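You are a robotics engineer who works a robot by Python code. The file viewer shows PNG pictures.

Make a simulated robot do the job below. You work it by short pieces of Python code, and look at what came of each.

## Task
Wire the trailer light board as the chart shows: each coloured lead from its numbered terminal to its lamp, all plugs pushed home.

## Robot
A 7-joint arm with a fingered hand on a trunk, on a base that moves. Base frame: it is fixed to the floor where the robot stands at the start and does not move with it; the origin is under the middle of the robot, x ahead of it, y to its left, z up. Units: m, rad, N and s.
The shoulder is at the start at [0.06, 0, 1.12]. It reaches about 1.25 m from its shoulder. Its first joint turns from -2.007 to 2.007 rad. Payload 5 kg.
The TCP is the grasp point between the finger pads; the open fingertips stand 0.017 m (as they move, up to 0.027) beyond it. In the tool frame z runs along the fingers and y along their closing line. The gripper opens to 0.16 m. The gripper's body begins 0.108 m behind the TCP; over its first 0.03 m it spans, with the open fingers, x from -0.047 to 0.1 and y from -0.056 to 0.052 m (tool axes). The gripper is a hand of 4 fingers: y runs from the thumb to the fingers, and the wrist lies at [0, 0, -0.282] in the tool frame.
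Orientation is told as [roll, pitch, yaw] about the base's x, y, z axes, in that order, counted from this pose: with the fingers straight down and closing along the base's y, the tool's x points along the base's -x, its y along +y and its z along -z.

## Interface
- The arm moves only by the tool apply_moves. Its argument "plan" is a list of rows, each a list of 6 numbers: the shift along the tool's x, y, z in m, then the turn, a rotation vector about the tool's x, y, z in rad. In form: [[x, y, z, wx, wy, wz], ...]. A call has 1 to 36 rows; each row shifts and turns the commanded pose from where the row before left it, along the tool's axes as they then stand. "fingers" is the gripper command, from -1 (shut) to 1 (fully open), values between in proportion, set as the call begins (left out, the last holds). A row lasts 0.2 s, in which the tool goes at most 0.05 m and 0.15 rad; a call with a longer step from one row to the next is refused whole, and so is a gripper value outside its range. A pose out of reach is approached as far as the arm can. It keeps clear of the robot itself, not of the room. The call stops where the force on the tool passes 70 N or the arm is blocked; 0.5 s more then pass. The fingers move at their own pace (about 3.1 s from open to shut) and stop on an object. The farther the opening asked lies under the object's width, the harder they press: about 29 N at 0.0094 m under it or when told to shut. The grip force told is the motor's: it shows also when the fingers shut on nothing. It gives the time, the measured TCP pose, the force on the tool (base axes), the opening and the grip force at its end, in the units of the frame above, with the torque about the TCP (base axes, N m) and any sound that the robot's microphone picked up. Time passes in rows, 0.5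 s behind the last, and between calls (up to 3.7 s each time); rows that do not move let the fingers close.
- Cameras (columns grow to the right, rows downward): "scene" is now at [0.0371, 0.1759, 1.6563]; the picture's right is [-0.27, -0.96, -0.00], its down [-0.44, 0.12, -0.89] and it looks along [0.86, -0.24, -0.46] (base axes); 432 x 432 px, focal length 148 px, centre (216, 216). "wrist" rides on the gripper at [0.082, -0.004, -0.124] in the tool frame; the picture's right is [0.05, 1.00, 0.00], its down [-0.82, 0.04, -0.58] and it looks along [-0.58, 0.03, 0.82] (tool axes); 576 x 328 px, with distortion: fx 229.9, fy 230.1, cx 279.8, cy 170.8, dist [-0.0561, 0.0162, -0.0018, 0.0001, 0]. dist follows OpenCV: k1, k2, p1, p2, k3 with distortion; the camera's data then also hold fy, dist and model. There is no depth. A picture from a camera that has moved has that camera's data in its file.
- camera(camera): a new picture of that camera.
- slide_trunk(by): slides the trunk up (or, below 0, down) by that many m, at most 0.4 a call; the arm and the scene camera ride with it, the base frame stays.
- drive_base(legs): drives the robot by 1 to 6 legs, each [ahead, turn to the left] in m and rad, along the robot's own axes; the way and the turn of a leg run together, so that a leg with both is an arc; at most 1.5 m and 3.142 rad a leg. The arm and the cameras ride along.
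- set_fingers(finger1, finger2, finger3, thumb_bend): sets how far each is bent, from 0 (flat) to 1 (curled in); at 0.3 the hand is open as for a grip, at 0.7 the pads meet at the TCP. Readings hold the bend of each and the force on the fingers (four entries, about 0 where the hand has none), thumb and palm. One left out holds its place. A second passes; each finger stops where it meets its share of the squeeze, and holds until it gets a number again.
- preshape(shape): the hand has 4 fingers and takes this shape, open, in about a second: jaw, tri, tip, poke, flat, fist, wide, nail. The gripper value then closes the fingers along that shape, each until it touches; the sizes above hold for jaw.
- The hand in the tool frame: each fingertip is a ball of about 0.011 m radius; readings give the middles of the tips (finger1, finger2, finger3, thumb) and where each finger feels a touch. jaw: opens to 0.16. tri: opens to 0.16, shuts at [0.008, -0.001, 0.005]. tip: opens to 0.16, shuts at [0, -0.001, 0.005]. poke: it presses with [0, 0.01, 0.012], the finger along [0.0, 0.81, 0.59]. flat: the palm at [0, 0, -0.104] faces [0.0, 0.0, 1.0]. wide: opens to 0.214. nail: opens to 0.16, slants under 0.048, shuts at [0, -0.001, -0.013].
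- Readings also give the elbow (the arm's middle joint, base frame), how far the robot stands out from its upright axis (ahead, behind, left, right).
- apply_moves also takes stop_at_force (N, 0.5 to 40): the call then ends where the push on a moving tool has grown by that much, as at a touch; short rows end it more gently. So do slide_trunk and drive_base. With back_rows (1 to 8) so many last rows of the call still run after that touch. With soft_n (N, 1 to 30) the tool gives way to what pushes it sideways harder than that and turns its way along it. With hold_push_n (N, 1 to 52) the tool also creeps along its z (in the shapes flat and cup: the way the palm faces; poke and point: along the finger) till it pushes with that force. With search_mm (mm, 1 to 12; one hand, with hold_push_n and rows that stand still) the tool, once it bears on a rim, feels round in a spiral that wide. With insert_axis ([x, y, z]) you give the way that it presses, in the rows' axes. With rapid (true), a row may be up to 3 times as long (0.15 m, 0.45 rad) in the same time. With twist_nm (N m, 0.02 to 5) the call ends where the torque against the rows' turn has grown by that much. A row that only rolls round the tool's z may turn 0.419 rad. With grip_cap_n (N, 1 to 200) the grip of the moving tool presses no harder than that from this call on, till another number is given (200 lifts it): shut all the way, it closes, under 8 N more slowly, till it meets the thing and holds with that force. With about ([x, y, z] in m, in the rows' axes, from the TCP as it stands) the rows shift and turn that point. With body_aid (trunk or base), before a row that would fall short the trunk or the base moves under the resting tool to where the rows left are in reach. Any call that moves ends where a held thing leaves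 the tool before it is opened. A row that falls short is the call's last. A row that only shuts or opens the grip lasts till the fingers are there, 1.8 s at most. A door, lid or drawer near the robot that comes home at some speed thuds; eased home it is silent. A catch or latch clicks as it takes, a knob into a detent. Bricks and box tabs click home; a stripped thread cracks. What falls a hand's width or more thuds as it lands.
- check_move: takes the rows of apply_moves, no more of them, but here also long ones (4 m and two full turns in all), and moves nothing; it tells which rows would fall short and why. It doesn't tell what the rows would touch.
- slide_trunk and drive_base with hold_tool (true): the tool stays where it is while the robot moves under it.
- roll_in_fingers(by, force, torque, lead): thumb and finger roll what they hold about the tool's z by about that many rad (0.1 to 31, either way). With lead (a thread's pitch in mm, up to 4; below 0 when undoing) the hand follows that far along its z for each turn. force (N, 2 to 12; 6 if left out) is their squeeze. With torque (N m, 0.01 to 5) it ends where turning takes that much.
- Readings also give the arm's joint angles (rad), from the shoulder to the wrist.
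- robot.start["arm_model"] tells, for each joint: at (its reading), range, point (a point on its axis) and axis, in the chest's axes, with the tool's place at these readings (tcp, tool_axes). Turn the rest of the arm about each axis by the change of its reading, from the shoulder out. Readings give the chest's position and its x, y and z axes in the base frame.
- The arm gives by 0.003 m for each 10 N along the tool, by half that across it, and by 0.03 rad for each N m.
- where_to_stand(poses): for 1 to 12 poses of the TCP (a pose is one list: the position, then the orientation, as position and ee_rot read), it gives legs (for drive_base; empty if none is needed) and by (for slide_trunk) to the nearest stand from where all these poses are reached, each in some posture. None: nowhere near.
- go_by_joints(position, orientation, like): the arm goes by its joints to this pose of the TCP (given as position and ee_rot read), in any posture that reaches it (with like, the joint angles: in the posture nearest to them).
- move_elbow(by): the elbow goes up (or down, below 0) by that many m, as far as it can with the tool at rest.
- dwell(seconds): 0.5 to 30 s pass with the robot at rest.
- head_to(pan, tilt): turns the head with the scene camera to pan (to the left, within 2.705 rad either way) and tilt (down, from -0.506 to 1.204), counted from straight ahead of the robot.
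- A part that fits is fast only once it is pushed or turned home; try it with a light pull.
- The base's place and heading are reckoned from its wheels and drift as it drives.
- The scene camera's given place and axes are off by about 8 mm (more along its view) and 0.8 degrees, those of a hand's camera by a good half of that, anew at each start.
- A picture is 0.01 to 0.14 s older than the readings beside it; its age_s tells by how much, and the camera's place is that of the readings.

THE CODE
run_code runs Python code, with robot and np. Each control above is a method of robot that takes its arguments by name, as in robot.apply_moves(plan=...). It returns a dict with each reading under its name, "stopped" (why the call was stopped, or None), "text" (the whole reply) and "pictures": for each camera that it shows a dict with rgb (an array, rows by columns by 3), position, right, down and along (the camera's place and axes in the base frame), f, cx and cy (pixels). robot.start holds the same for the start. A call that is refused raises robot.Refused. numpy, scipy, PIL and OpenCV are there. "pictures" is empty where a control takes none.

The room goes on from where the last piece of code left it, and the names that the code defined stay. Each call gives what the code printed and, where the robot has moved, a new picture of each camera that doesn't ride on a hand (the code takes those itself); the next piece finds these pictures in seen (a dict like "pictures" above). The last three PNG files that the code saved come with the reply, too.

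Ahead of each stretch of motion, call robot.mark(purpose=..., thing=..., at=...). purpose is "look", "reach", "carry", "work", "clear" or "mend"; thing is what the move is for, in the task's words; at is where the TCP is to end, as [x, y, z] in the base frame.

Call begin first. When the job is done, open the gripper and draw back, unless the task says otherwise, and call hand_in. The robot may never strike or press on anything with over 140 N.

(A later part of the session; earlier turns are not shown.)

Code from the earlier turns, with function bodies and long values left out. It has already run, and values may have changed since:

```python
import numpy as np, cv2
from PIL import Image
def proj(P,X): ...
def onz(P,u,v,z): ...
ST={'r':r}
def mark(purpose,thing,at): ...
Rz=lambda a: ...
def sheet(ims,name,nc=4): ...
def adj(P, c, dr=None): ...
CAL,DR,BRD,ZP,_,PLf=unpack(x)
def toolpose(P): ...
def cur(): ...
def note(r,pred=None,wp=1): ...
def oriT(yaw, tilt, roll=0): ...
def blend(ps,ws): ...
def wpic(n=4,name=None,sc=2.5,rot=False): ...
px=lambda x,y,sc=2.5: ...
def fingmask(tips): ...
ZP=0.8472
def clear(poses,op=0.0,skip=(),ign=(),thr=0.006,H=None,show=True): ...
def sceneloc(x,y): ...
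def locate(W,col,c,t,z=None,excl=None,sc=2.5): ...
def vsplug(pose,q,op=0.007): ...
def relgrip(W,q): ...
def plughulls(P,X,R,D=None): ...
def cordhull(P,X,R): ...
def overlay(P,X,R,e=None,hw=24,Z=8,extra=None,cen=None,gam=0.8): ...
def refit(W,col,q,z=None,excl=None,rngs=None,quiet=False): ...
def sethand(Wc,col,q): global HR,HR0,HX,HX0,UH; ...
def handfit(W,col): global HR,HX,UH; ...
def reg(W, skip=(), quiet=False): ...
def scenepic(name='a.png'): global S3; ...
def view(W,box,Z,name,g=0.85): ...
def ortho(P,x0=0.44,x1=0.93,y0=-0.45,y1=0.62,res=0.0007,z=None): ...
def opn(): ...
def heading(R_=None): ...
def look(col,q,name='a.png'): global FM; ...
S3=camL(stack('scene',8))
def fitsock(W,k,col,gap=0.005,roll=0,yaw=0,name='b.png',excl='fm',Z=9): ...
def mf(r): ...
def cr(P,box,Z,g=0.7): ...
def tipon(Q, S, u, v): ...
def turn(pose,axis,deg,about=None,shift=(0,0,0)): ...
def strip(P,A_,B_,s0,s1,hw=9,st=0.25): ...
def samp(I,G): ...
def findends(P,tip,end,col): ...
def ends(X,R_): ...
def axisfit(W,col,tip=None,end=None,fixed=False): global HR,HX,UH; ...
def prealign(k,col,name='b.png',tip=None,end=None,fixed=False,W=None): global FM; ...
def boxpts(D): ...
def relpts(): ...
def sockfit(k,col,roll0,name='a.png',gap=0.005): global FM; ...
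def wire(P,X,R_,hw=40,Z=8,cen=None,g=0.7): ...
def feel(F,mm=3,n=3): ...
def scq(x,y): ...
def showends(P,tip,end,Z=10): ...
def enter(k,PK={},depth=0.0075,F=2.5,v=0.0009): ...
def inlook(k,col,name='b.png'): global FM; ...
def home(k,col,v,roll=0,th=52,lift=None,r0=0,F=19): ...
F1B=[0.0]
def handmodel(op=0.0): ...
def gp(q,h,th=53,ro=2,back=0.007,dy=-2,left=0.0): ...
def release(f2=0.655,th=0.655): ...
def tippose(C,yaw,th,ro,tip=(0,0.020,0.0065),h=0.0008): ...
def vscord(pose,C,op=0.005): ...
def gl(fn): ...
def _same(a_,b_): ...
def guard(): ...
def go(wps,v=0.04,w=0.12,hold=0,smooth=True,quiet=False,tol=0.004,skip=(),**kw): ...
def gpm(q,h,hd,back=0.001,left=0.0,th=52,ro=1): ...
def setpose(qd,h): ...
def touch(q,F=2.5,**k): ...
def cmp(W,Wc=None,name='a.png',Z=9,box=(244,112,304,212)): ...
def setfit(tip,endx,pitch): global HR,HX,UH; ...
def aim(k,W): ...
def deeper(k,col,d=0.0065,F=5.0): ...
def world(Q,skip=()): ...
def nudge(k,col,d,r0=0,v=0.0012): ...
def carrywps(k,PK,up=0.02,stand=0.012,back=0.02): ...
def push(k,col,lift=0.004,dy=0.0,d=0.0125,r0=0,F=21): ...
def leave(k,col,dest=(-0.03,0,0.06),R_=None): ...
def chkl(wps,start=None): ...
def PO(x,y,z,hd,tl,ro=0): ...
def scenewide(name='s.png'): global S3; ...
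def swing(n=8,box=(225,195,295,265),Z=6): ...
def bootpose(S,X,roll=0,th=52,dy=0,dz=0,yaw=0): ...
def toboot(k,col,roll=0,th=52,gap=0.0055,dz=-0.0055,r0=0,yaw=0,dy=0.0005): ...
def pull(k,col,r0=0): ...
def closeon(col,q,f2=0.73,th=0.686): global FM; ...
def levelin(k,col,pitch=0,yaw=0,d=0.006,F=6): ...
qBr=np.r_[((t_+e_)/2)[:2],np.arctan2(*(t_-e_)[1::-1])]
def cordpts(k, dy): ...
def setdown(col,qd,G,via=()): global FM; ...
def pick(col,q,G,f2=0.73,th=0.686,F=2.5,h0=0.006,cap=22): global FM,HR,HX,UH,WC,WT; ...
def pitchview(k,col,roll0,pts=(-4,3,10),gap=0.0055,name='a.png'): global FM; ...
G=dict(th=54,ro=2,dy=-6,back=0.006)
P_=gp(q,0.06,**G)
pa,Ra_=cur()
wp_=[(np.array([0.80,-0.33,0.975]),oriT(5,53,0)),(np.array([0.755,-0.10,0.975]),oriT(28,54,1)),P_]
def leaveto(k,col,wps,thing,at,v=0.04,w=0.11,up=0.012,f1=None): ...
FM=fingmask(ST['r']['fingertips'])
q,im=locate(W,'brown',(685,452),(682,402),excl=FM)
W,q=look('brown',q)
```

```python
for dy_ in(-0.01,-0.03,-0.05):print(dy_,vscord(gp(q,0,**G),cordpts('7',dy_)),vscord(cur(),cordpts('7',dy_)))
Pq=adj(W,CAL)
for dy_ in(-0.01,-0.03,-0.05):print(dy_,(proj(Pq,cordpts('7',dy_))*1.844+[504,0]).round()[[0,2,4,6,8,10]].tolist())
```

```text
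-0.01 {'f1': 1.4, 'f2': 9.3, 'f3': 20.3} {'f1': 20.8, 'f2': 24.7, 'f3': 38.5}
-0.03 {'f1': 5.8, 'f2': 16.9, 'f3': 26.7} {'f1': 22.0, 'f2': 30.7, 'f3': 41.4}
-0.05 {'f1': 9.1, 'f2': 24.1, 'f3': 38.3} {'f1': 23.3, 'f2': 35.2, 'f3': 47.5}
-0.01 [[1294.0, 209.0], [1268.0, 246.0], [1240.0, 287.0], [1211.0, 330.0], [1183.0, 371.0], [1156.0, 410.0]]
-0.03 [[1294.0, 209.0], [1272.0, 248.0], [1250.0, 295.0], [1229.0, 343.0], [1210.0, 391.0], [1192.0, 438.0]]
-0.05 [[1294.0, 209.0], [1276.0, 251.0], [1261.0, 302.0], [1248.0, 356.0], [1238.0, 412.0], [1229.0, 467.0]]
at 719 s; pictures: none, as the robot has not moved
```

```python
q,r=pick('brown',q,G,h0=0.005)
```

```text
brown [0.7627 0.0215] 44.0 rms 0.13 dil 0.21
pinch: ahead, left, above table mm [-5.6  0.5 17.6] hand yaw -6.4
touch 12.8 [0.0, 0.0, 0.0, 0.0, 0.0, 0.0] [0.4 0.2 1.8]
t 722.7 p [0.7556 0.0122 0.8571] F [0.4 0.2 2.3] gap 0.0593 grip 11.4 ff [0.0, 11.2, 0.0, 0.0, 11.6, 0.0] q [0.641, 0.796, 0.449, 2.171, -1.077, -0.559, 1.665] stop None ['mean force: [-0.15, 0.72, 2.53]', 'touch: [-, [-0.0013, 0.0068, 0.0053], -, [0.0004, -0.0068, 0.0062]]', 'stops so far: 1, the hardest at 83 N']
   [[0.0301, 0.05, 0.0067], [-0.0006, 0.0136, 0.005], [-0.0295, -0.0262, -0.0535], [-0.0001, -0.016, 0.0035]] [0.5, 0.69, 1.0, 0.68]
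pinch: ahead, left, above table mm [-5.   1.  12.6] hand yaw -6.7
brown [0.7636 0.0195] 44.4 rms 0.11 dil 0.02
ends [270.4 129.9] [276.3 194.9] len 65.28 slide,side [-1.2  0.1] yaw,pitch [0.3 1.2]
at 723 s; pictures: scene, a.png
```

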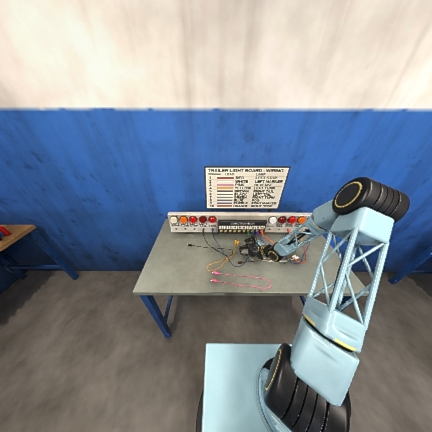

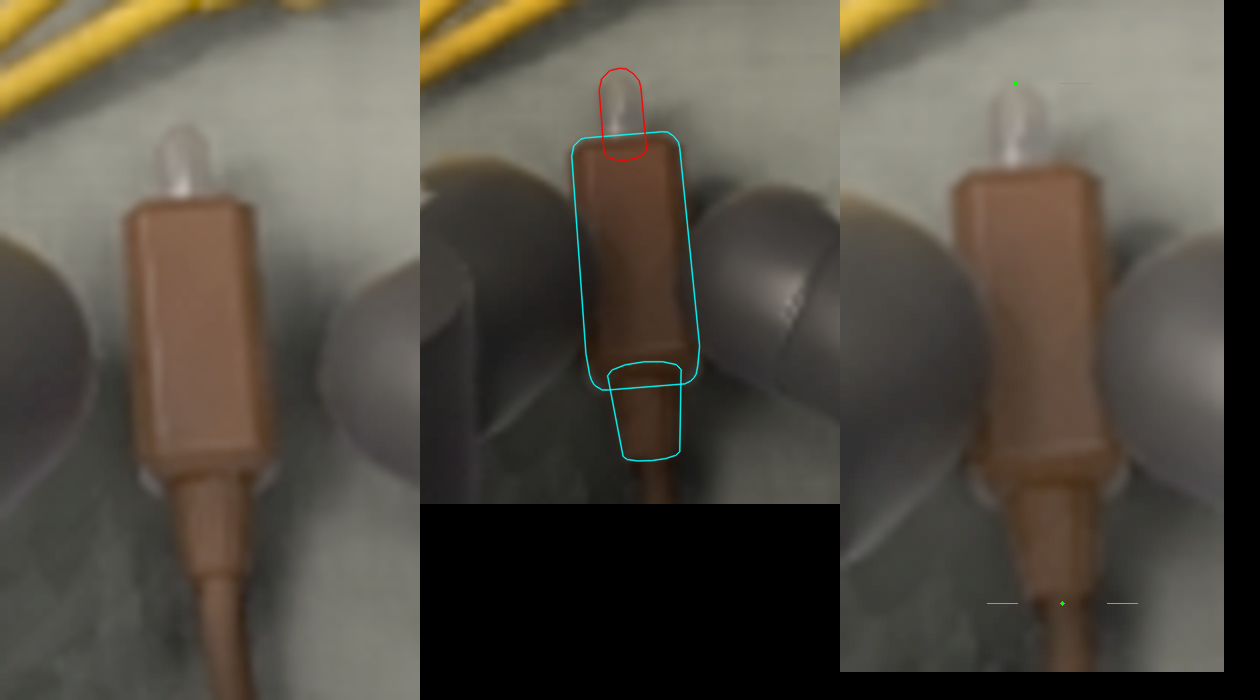

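```python
p_,R_=cur();print(heading())
wl=[(p_+[0,0.002,0.025],R_),PO(0.745,0.06,0.96,36,55),PO(0.73,0.15,1.06,33,60),PO(0.72,0.22,1.17,28,68)]
wl2=[PO(0.71,0.22,1.33,22,80),PO(0.71,0.10,1.50,12,92),PO(0.72,-0.02,1.60,4,100)]
wl3=[PO(0.78,-0.20,1.60,-8,100),PO(0.81,-0.28,1.56,-12,100)]
chkl(wl+wl2+wl3)
mark('carry','brown lead',wl3[-1][0])
r=go(wl,v=0.035,w=0.1);scenewide();W=wpic(2,'w.png')
```

```text
39.08511183061915
every row is in reach
t 725.7 p [0.7185 0.2198 1.172 ] F [-0.5 -0.4 -0.4] gap 0.0576 grip 10.7 ff [0.0, 10.4, 0.0, 0.0, 10.4, 0.0] q [0.386, 0.141, 0.654, 2.356, -0.365, -0.52, 1.724] stop None ['touch: [-, [-0.003, 0.0076, 0.0048], -, [0.0004, -0.0047, 0.0064]]', "joints allow a turn about the tool's z of: [3.665, -4.887]", 'stops so far: 1, the hardest at 83 N']
  est [0.7198 0.2198 1.1706] err [-0.0015 -0.0002  0.002 ] 0.0031
at 726 s; pictures: scene, s.png, w.png
```

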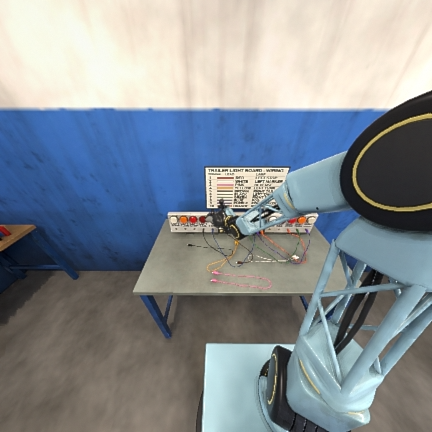

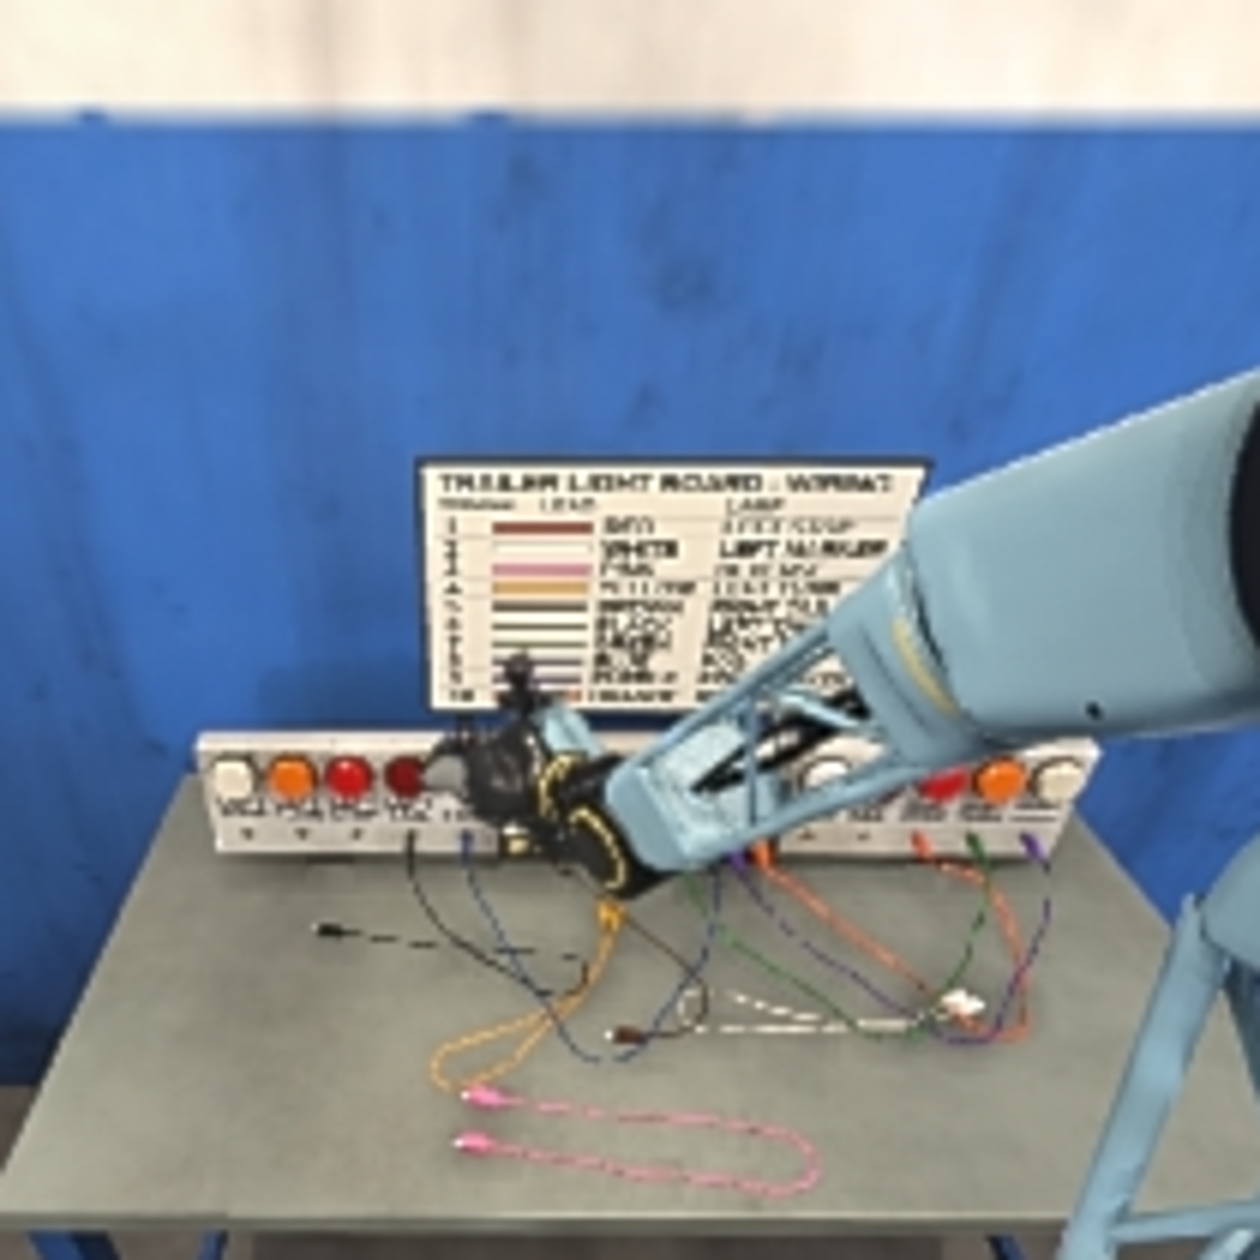

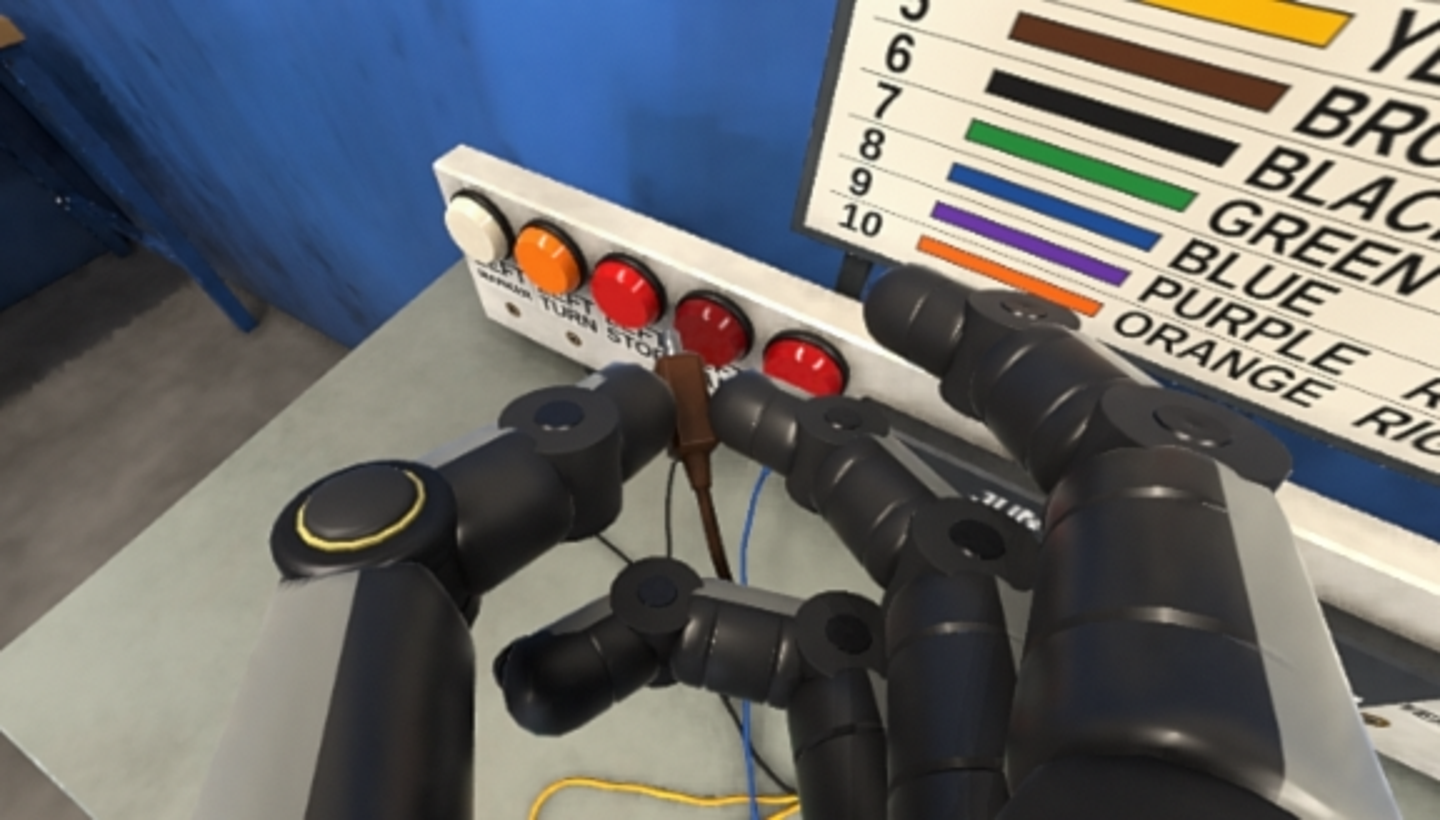

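```python
r=go([PO(0.71,0.23,1.31,22,78),PO(0.70,0.17,1.44,15,88)],v=0.035,w=0.1);scenewide()
```

```text
t 733.7 p [0.6996 0.1693 1.4402] F [ 0.6 -0.   0.1] gap 0.0576 grip 10.4 ff [0.0, 9.9, 0.0, 0.0, 10.2, 0.0] q [1.484, 0.585, 2.159, 2.258, 0.75, -0.695, 0.429] stop None ['touch: [-, [-0.0022, 0.0078, 0.006], -, [-0.0004, -0.0052, 0.0051]]', "joints allow a turn about the tool's z of: [3.665, -3.84]", 'stops so far: 1, the hardest at 83 N']
  est [0.6997 0.1693 1.4395] err [-0.0004 -0.0007  0.0002] 0.0041
at 734 s; pictures: scene, s.png
```

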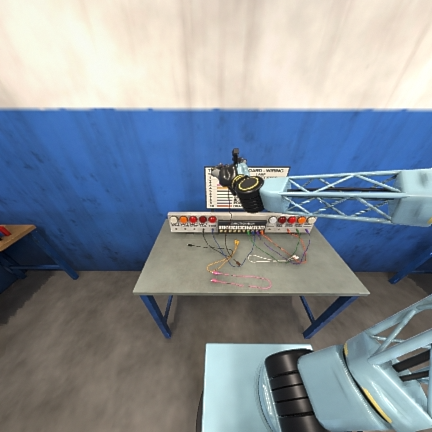

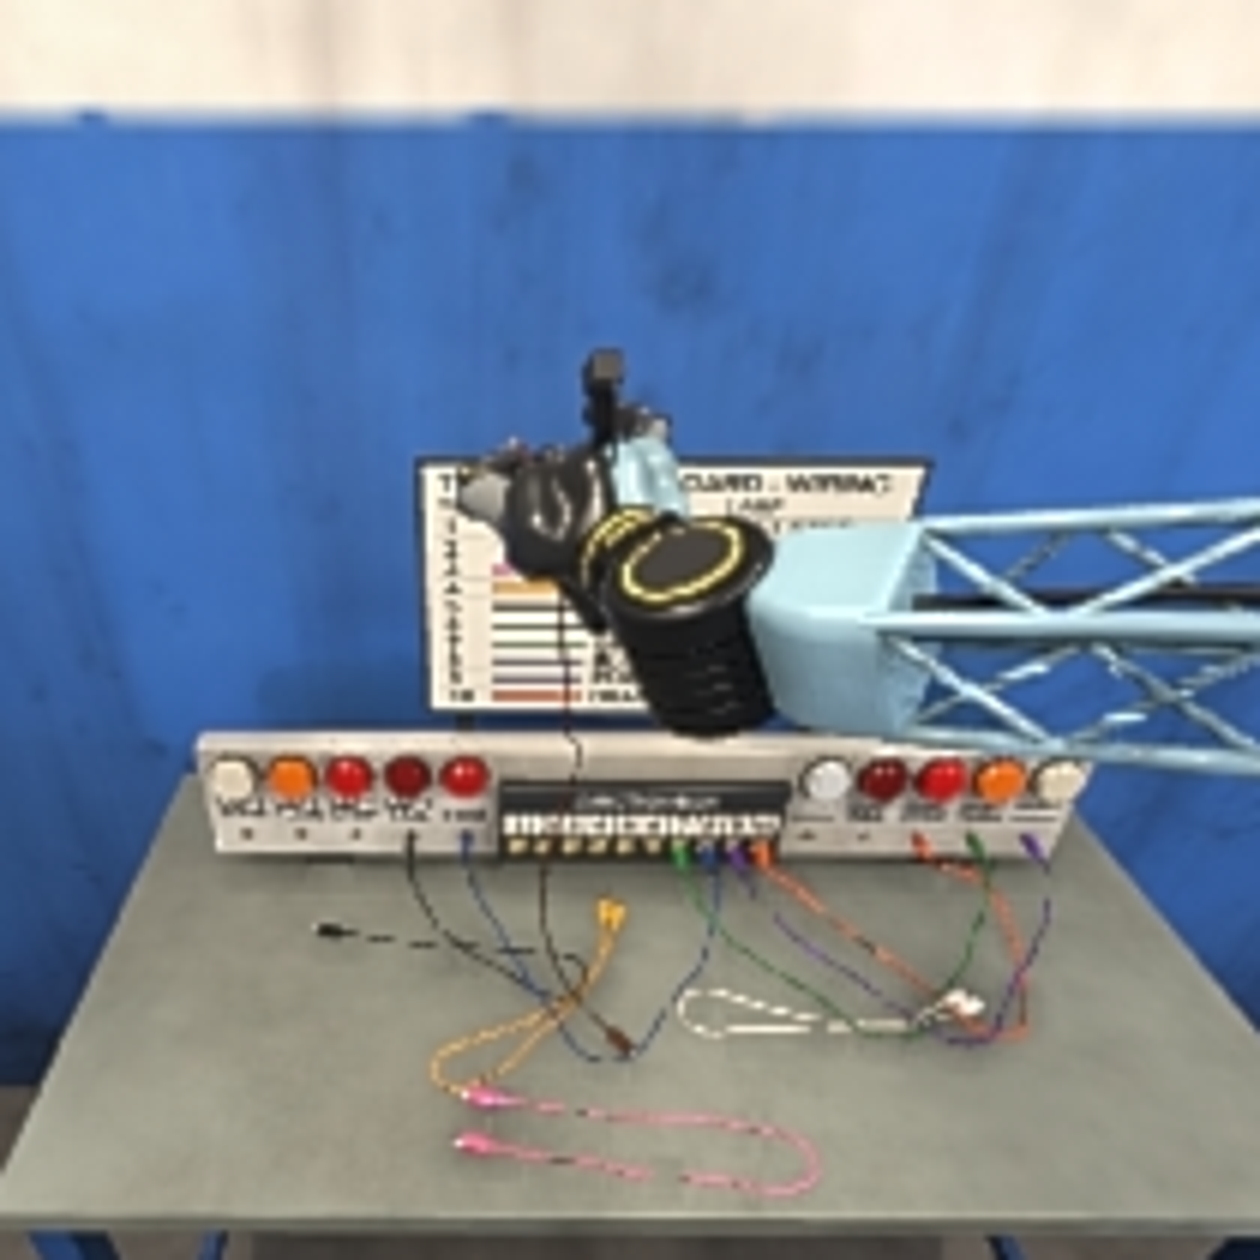

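```python
def scw(x,y,z=None):
    return onz(S3,135+x/6-.5,90+y/6-.5,ZP if z is None else z)[:2]-[0.021,0.005]
for n_,xy in dict(o1=(800,897),o2=(850,935),o3=(925,988),pu=(830,962),gr=(790,985),wh=(720,1030),wh2=(720,992),bl=(640,1050),pk=(750,1117),pk2=(818,1160),wp=(960,1003),ors=(975,875)).items():print(n_,scw(*xy).round(3))
wl=[PO(0.70,0.11,1.56,11,96),PO(0.73,-0.04,1.605,4,100),PO(0.80,-0.22,1.60,-6,100),PO(0.83,-0.29,1.56,-8,100)]
chkl(wl)
r=go(wl,v=0.025,w=0.08);scenewide()
```

```text
o1 [ 0.844 -0.196]
o2 [ 0.78  -0.237]
o3 [ 0.699 -0.295]
pu [ 0.738 -0.2  ]
gr [ 0.704 -0.144]
wh [ 0.643 -0.052]
wh2 [ 0.694 -0.063]
bl [0.618 0.038]
pk [ 0.54  -0.059]
pk2 [ 0.495 -0.113]
wp [ 0.678 -0.325]
ors [ 0.884 -0.434]
every row is in reach
t 739.7 p [ 0.8283 -0.2915  1.5583] F [ 0.4  0.5 -0.8] gap 0.0574 grip 9.8 ff [0.0, 9.5, 0.0, 0.1, 10.1, 0.0] q [1.588, 0.885, 1.873, 1.801, 0.522, -0.497, 0.15] stop None ['touch: [-, [-0.0019, 0.0086, 0.0059], -, [0.0004, -0.0048, 0.0048]]', "joints allow a turn about the tool's z of: [4.014, -5.061]", 'stops so far: 1, the hardest at 83 N']
  est [ 0.8295 -0.2909  1.5592] err [-0.0017 -0.0015 -0.0017] 0.0035
at 741 s; pictures: scene, s.png
```

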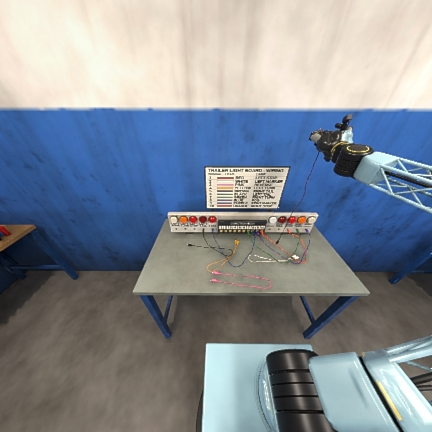

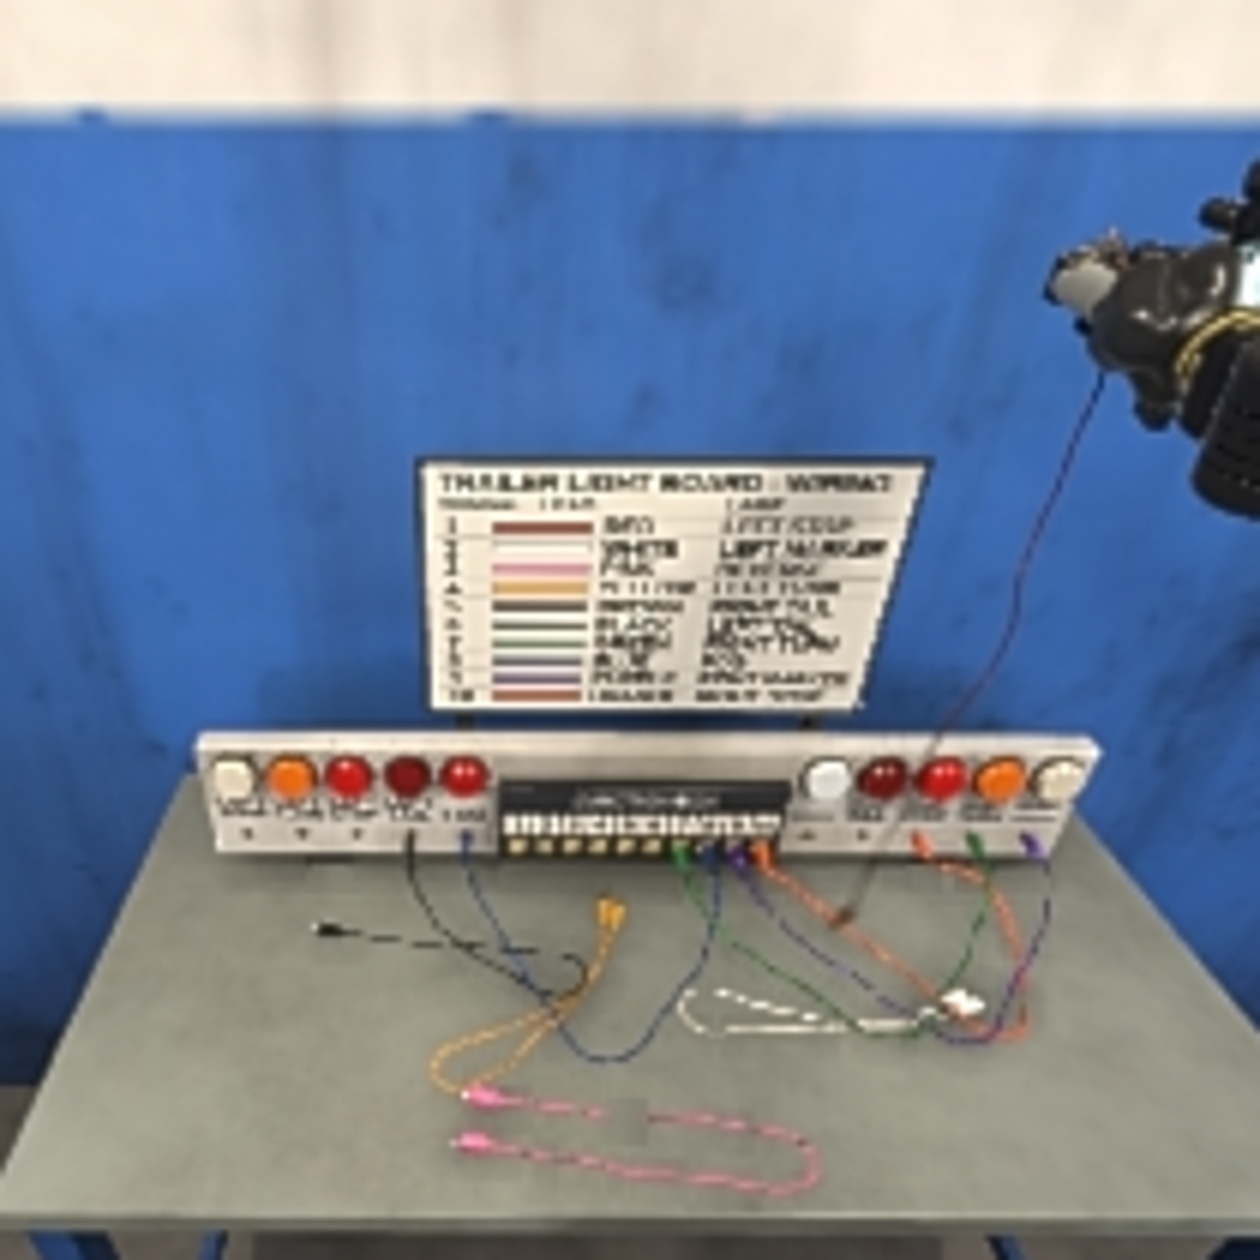

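```python
swing(8,box=(255,215,305,265),Z=7);scenewide();print([scw(845,915,z).round(3) for z in(0.86,0.88,0.90,0.92)])
```

```text
[None, None, None, None, None, None, None, None]
[array([ 0.8  , -0.235]), array([ 0.78 , -0.223]), array([ 0.76 , -0.212]), array([ 0.741, -0.201])]
at 743 s; pictures: a.png, s.png
```

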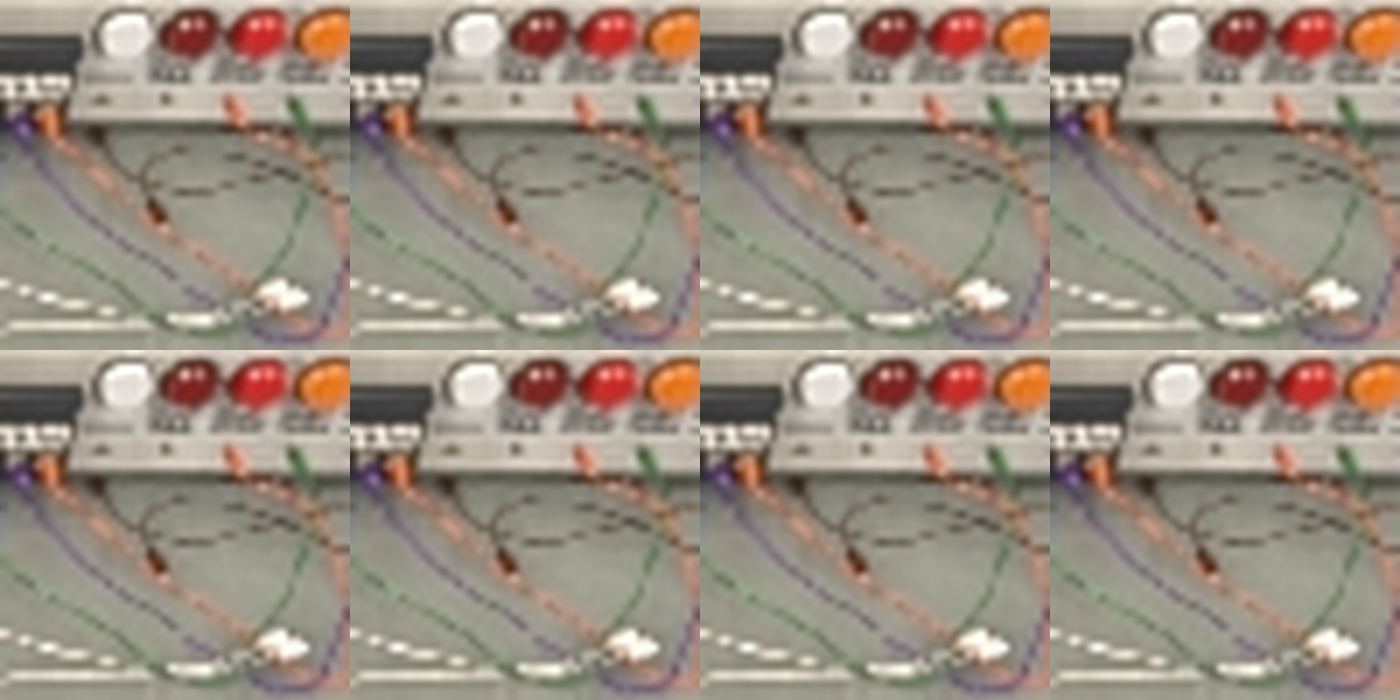

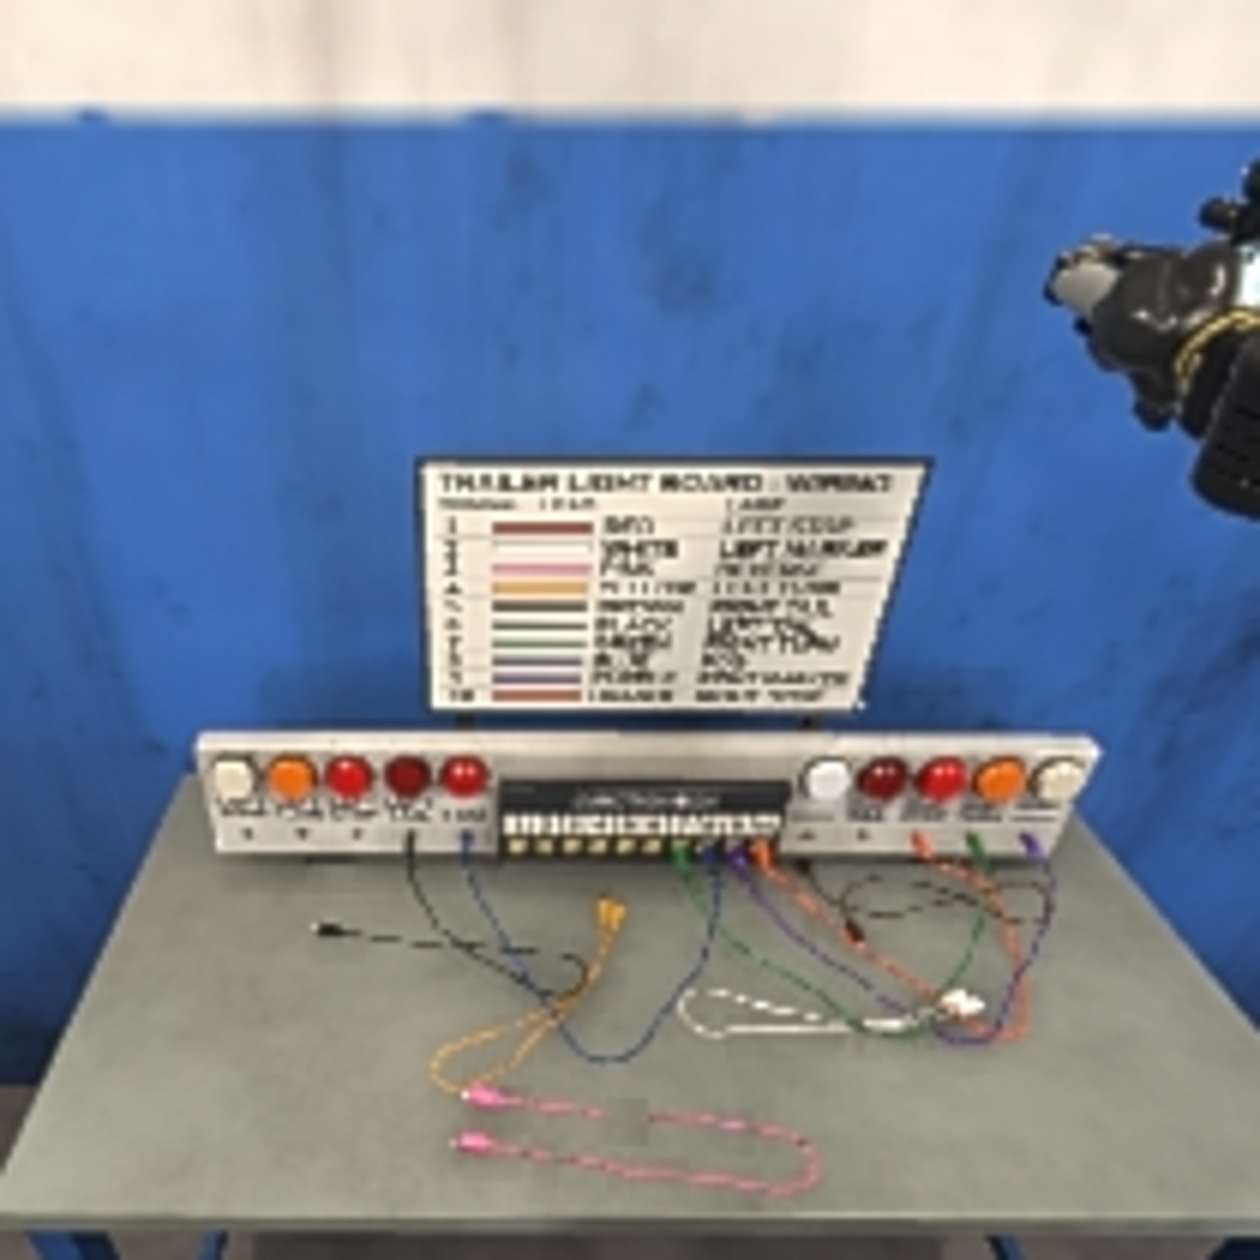

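```python
mark('mend','brown lead (fell on the bench)',[0.77,-0.25,0.97])
r=release(0.652,0.652);F1B[0]=0
wl=[PO(0.79,-0.28,1.33,-5,80),PO(0.76,-0.26,1.10,0,60),PO(0.77,-0.25,0.99,0,54,2)]
chkl(wl);r=go(wl,v=0.045,w=0.11);W=wpic(4,'w.png');scenepic('s.png')
```

```text
every row is in reach
t 747.8 p [ 0.7708 -0.248   0.9916] F [0.2 0.2 0.7] gap 0.1385 grip 0.1 ff [0.1, 0.0, 0.0, 0.0, 0.0, 0.1] q [1.44, 0.972, 1.241, 2.161, 0.668, -0.396, 0.031] stop None ["joints allow a turn about the tool's z of: [3.316, -6.283]", 'stops so far: 1, the hardest at 83 N']
  est [ 0.7702 -0.2491  0.9903] err [0.0008 0.002  0.0016] 0.0034
at 748 s; pictures: scene, w.png, s.png
```

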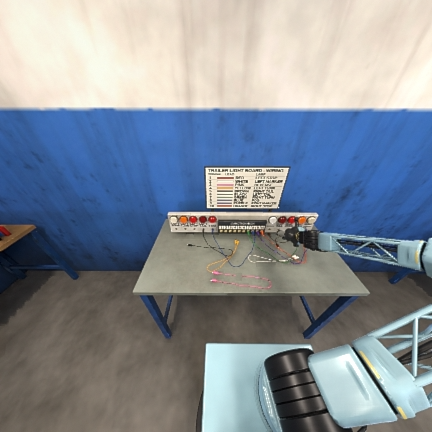

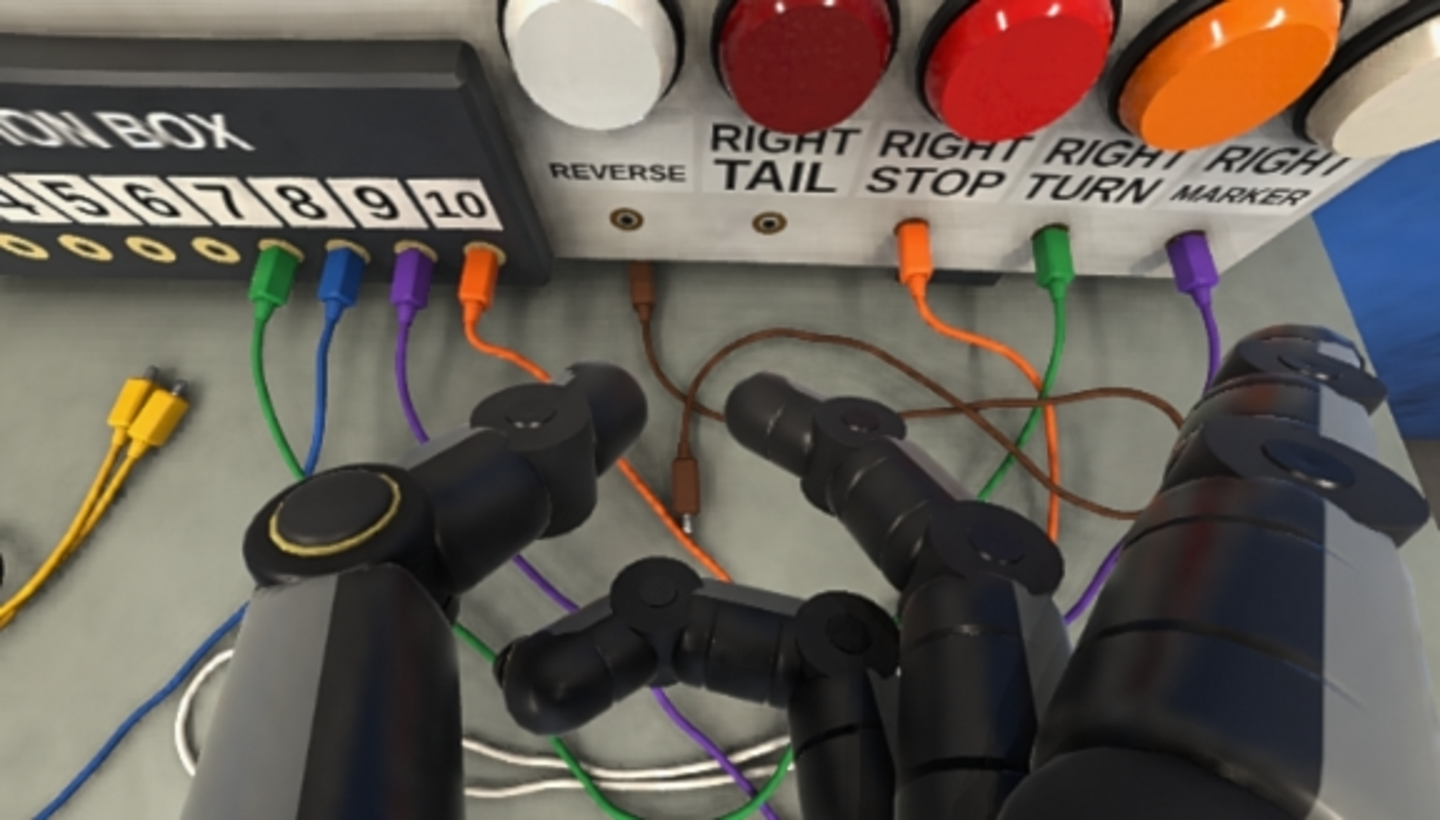

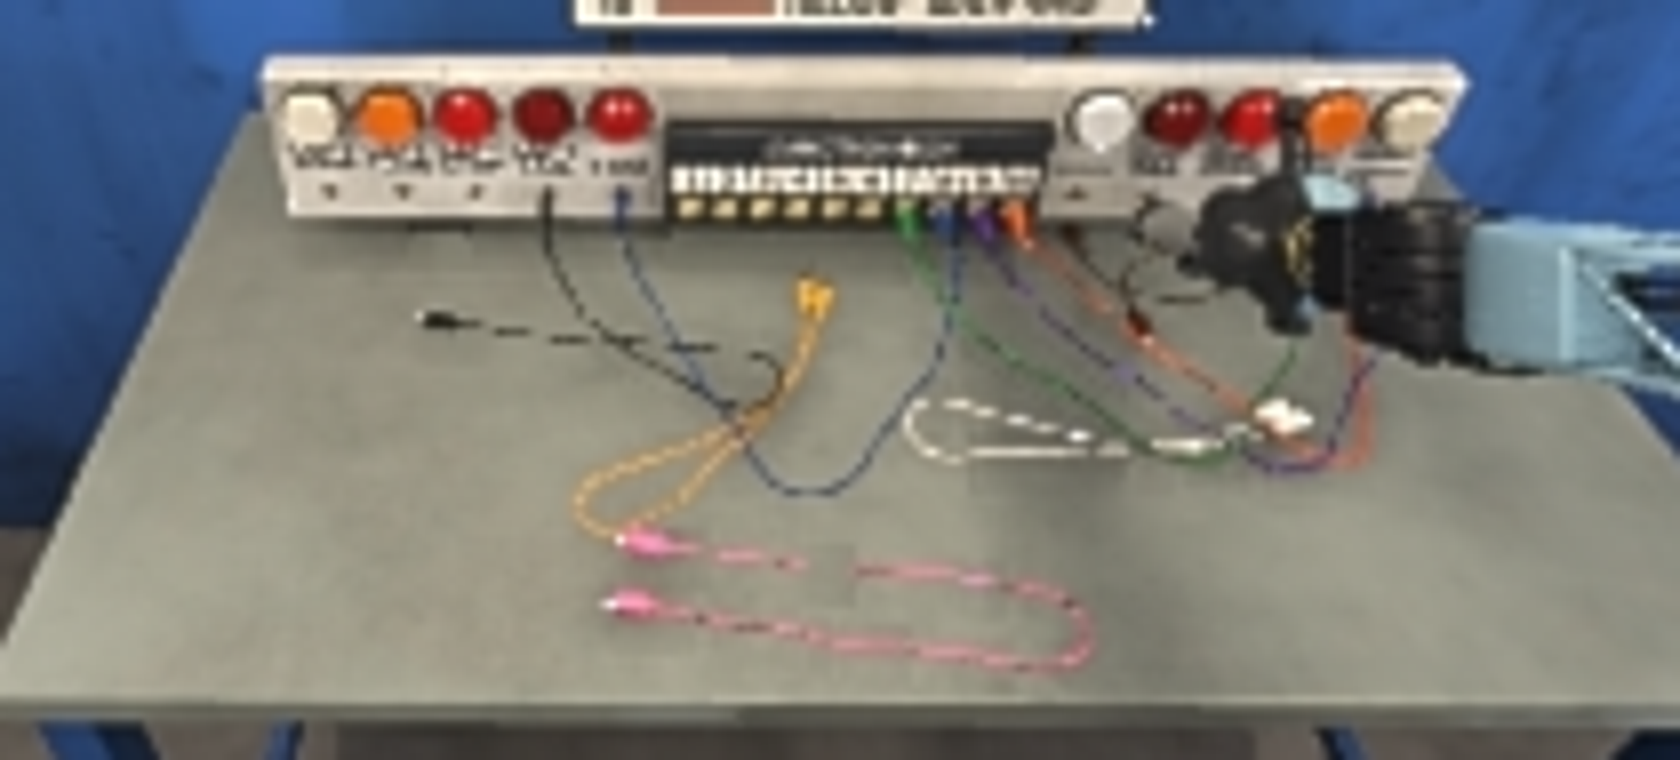

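```python
FM=fingmask(ST['r']['fingertips']);Qr,pose,o=reg(W)
qA,imA=locate(W,'brown',(685,485),(688,532),excl=FM)
Pq=adj(W,CAL);b1=onz(Pq,*px(644,306),ZP);b2=onz(Pq,*px(646,325),ZP);b3=onz(Pq,*px(641,262),ZP);print(b1,b2,b3)
hB=np.arctan2(*(b3-b2)[1::-1]);qB=np.r_[b1[:2]+0.013*np.array([np.cos(hB),np.sin(hB)]),hB];print(qB,np.degrees(hB))
sheet([imA,overlay(Pq,np.r_[qB[:2],ZP],Rz(qB[2]),hw=42,Z=6)],'a.png')
Image.fromarray(ortho(Pq,0.66,0.93,-0.48,-0.05,0.0004)).save('b.png')
for bk in(0.009,0.012,0.016):clear([gp(qB,0,th=54,ro=2,dy=-3,back=bk)],0.005,thr=0.02)
print([ (j['range']) for j in robot.start['arm_model']['joints']] if 'joints' in robot.start['arm_model'] else robot.start['arm_model'])
```

```text
reg ['4', '5', '6', 'REV', 'RTa'] res 0.06 shift mm [ 0.8 -0.1  0.5]
brown [ 0.7785 -0.2425] -188.3 rms 0.44 dil 1.21
[ 0.8887 -0.2177  0.8472] [ 0.8768 -0.2196  0.8472] [ 0.9176 -0.2141  0.8472]
[ 0.9016 -0.216   0.1331] 7.624785460066696
clearance mm {'f1/board': (-5.6, 0), 'f1/plugs': (-9.7, 0), 'f2/table': (0.6, 0), 'f2/board': (6.2, 0), 'f3/table': (4.0, 0), 'th/table': (0.2, 0), 'th/board': (7.3, 0), 'th/box': (9.0, 0), 'th/plugs': (-0.6, 0), 'cam/lamp': (19.0, 0)}
clearance mm {'f1/board': (-2.6, 0), 'f1/plugs': (-10.1, 0), 'f2/table': (0.6, 0), 'f2/board': (8.8, 0), 'f3/table': (4.0, 0), 'th/table': (0.2, 0), 'th/board': (10.1, 0), 'th/box': (11.0, 0), 'th/plugs': (-0.2, 0)}
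clearance mm {'f1/board': (1.3, 0), 'f1/plugs': (-10.5, 0), 'f2/table': (0.6, 0), 'f2/board': (12.4, 0), 'f3/table': (4.0, 0), 'th/table': (0.2, 0), 'th/board': (13.4, 0), 'th/box': (13.5, 0), 'th/plugs': (0.5, 0)}
{'at': [1.2322, 0.45099, 0.50632, 1.94081, -0.29199, 0.82153, -2.13785], 'range': [[-1.95477, 1.95477], [-0.31416, 2.70526], [-2.56563, 2.56563], [0.03491, 2.56563], [-2.86234, 2.86234], [-2.00713, 2.00713], [-3.00197, 3.00197]], 'point': [[0.06, 0.0001, -0.1], [0.06, 0.0001, 0.0], [0.0817, -0.0615, 0.1348], [0.1633, -0.2302, 0.4329], [0.2715, -0.3139, 0.3628], [0.465, -0.4371, 0.1495], [0.4651, -0.4371, 0.0795]], 'axis': [[0.0, -0.0001, -1.0], [0.9432, 0.3321, 0.0], [0.1447, -0.411, 0.9001], [0.6799, 0.7022, 0.2113], [0.6179, -0.3934, -0.6808], [0.5375, 0.8433, 0.0005], [0.0006, 0.0002, -1.0]], 'slides': [False, False, False, False, False, False, False], 'tcp': [0.4652, -0.4371, -0.1323], 'tool_axes': [[-1.0, 0.0005, -0.0006], [0.0005, 1.0, 0.0002], [0.0006, 0.0002, -1.0]]}
at 748 s; pictures: a.png, b.png
```

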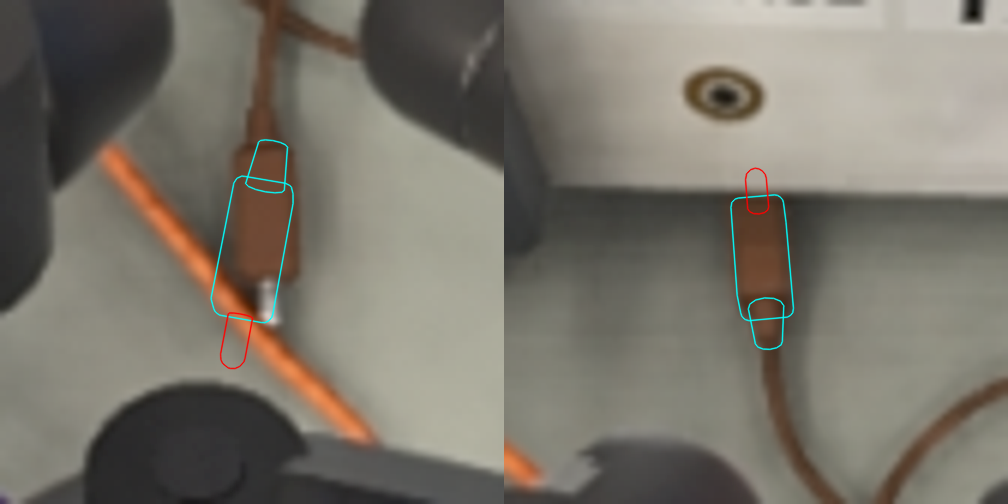

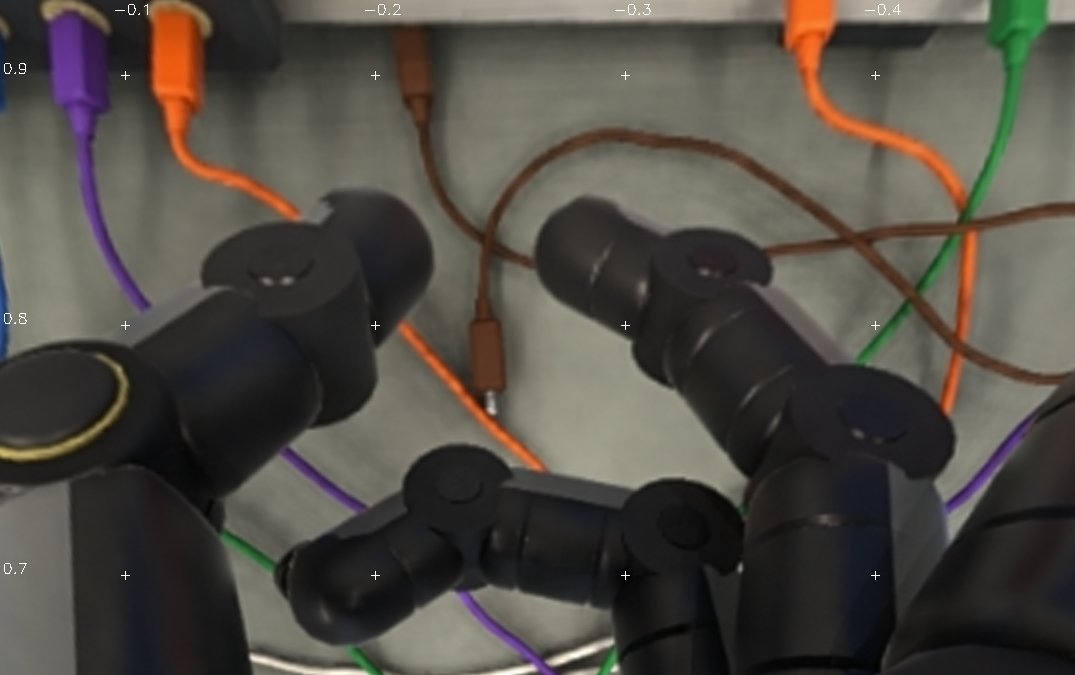

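```python
def exorange(W_,base):
    I=W_['rgb'].astype(int);m=((I[...,0]>165)&(I[...,0]-I[...,2]>55)).astype(np.uint8);m=cv2.dilate(m,np.ones((5,5),np.uint8))>0
    return lambda pts:base(pts)|m[np.clip(pts[:,1].round().astype(int),0,327),np.clip(pts[:,0].round().astype(int),0,575)]
def rv(q_):return np.array([q_[0],q_[1],(q_[2]+2*np.pi)%(2*np.pi)-np.pi])
qA,imA=locate(W,'brown',(685.5,487),(688,532),excl=exorange(W,FM));sheet([imA],'a.png');print(np.degrees(rv(qA)[2]))
GA=dict(th=54,ro=2,dy=-9,back=-0.003)
F1B[0]=0.5;gA=gp(rv(qA),0,**GA);clear([gA],0.005,thr=0.03);print(vsplug(gA,qA),heading(gA[1]))
wl=[PO(0.775,-0.26,0.92,-8,52),PO(0.68,-0.34,1.08,-14,42),PO(0.56,-0.42,1.22,-24,34),PO(0.52,-0.44,1.26,-30,32),PO(0.54,-0.33,1.16,-50,42),PO(0.585,-0.17,0.99,-75,52),PO(0.605,-0.09,0.88,-88,54),PO(0.605,-0.085,0.858,-90,54)]
chkl([gA]+wl)
```

```text
brown [ 0.7861 -0.2449] -176.0 rms 0.12 dil 0.11
4.010049922322763
clearance mm {'f1/table': (22.6, 0), 'f2/table': (0.6, 0), 'f3/table': (4.0, 0), 'th/table': (0.2, 0)}
{'f2': 5.1, 'th': 3.9} -3.537471318723708
every row is in reach
at 748 s; pictures: scene, a.png
```

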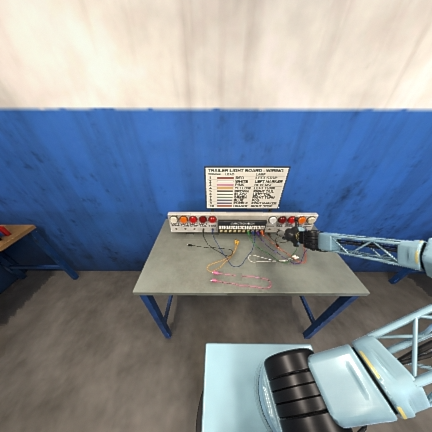

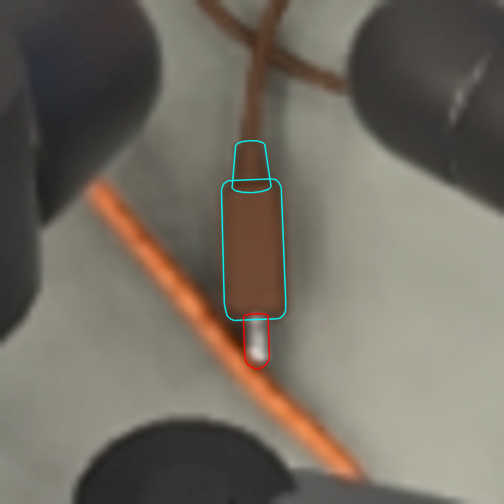

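```python
r=robot.set_fingers(finger1=0.5);note(r,cur(),3);F1B[0]=0.5
mark('mend','brown lead plug',gA[0])
go([gp(rv(qA),0.05,**GA),gp(rv(qA),0.02,**GA)],v=0.025,quiet=True,grip_cap_n=11)
FM=fingmask(ST['r']['fingertips']);W=wpic(4);qA,im=refit(W,'brown',qA,excl=exorange(W,FM));ST['est']=blend([cur(),toolpose(W)],[1,1]);relgrip(W,rv(qA))
sheet([np.hstack([np.pad(im,((0,605-im.shape[0]),(0,0),(0,0))),np.array(Image.fromarray(W['rgb']).resize((1062,605),Image.BICUBIC))])],'a.png')
```

```text
brown [ 0.7885 -0.2451] -175.1 rms 0.16 dil 0.16
pinch: ahead, left, above table mm [ 1.  -0.1 32.8] hand yaw -10.0
at 751 s; pictures: scene, a.png
```

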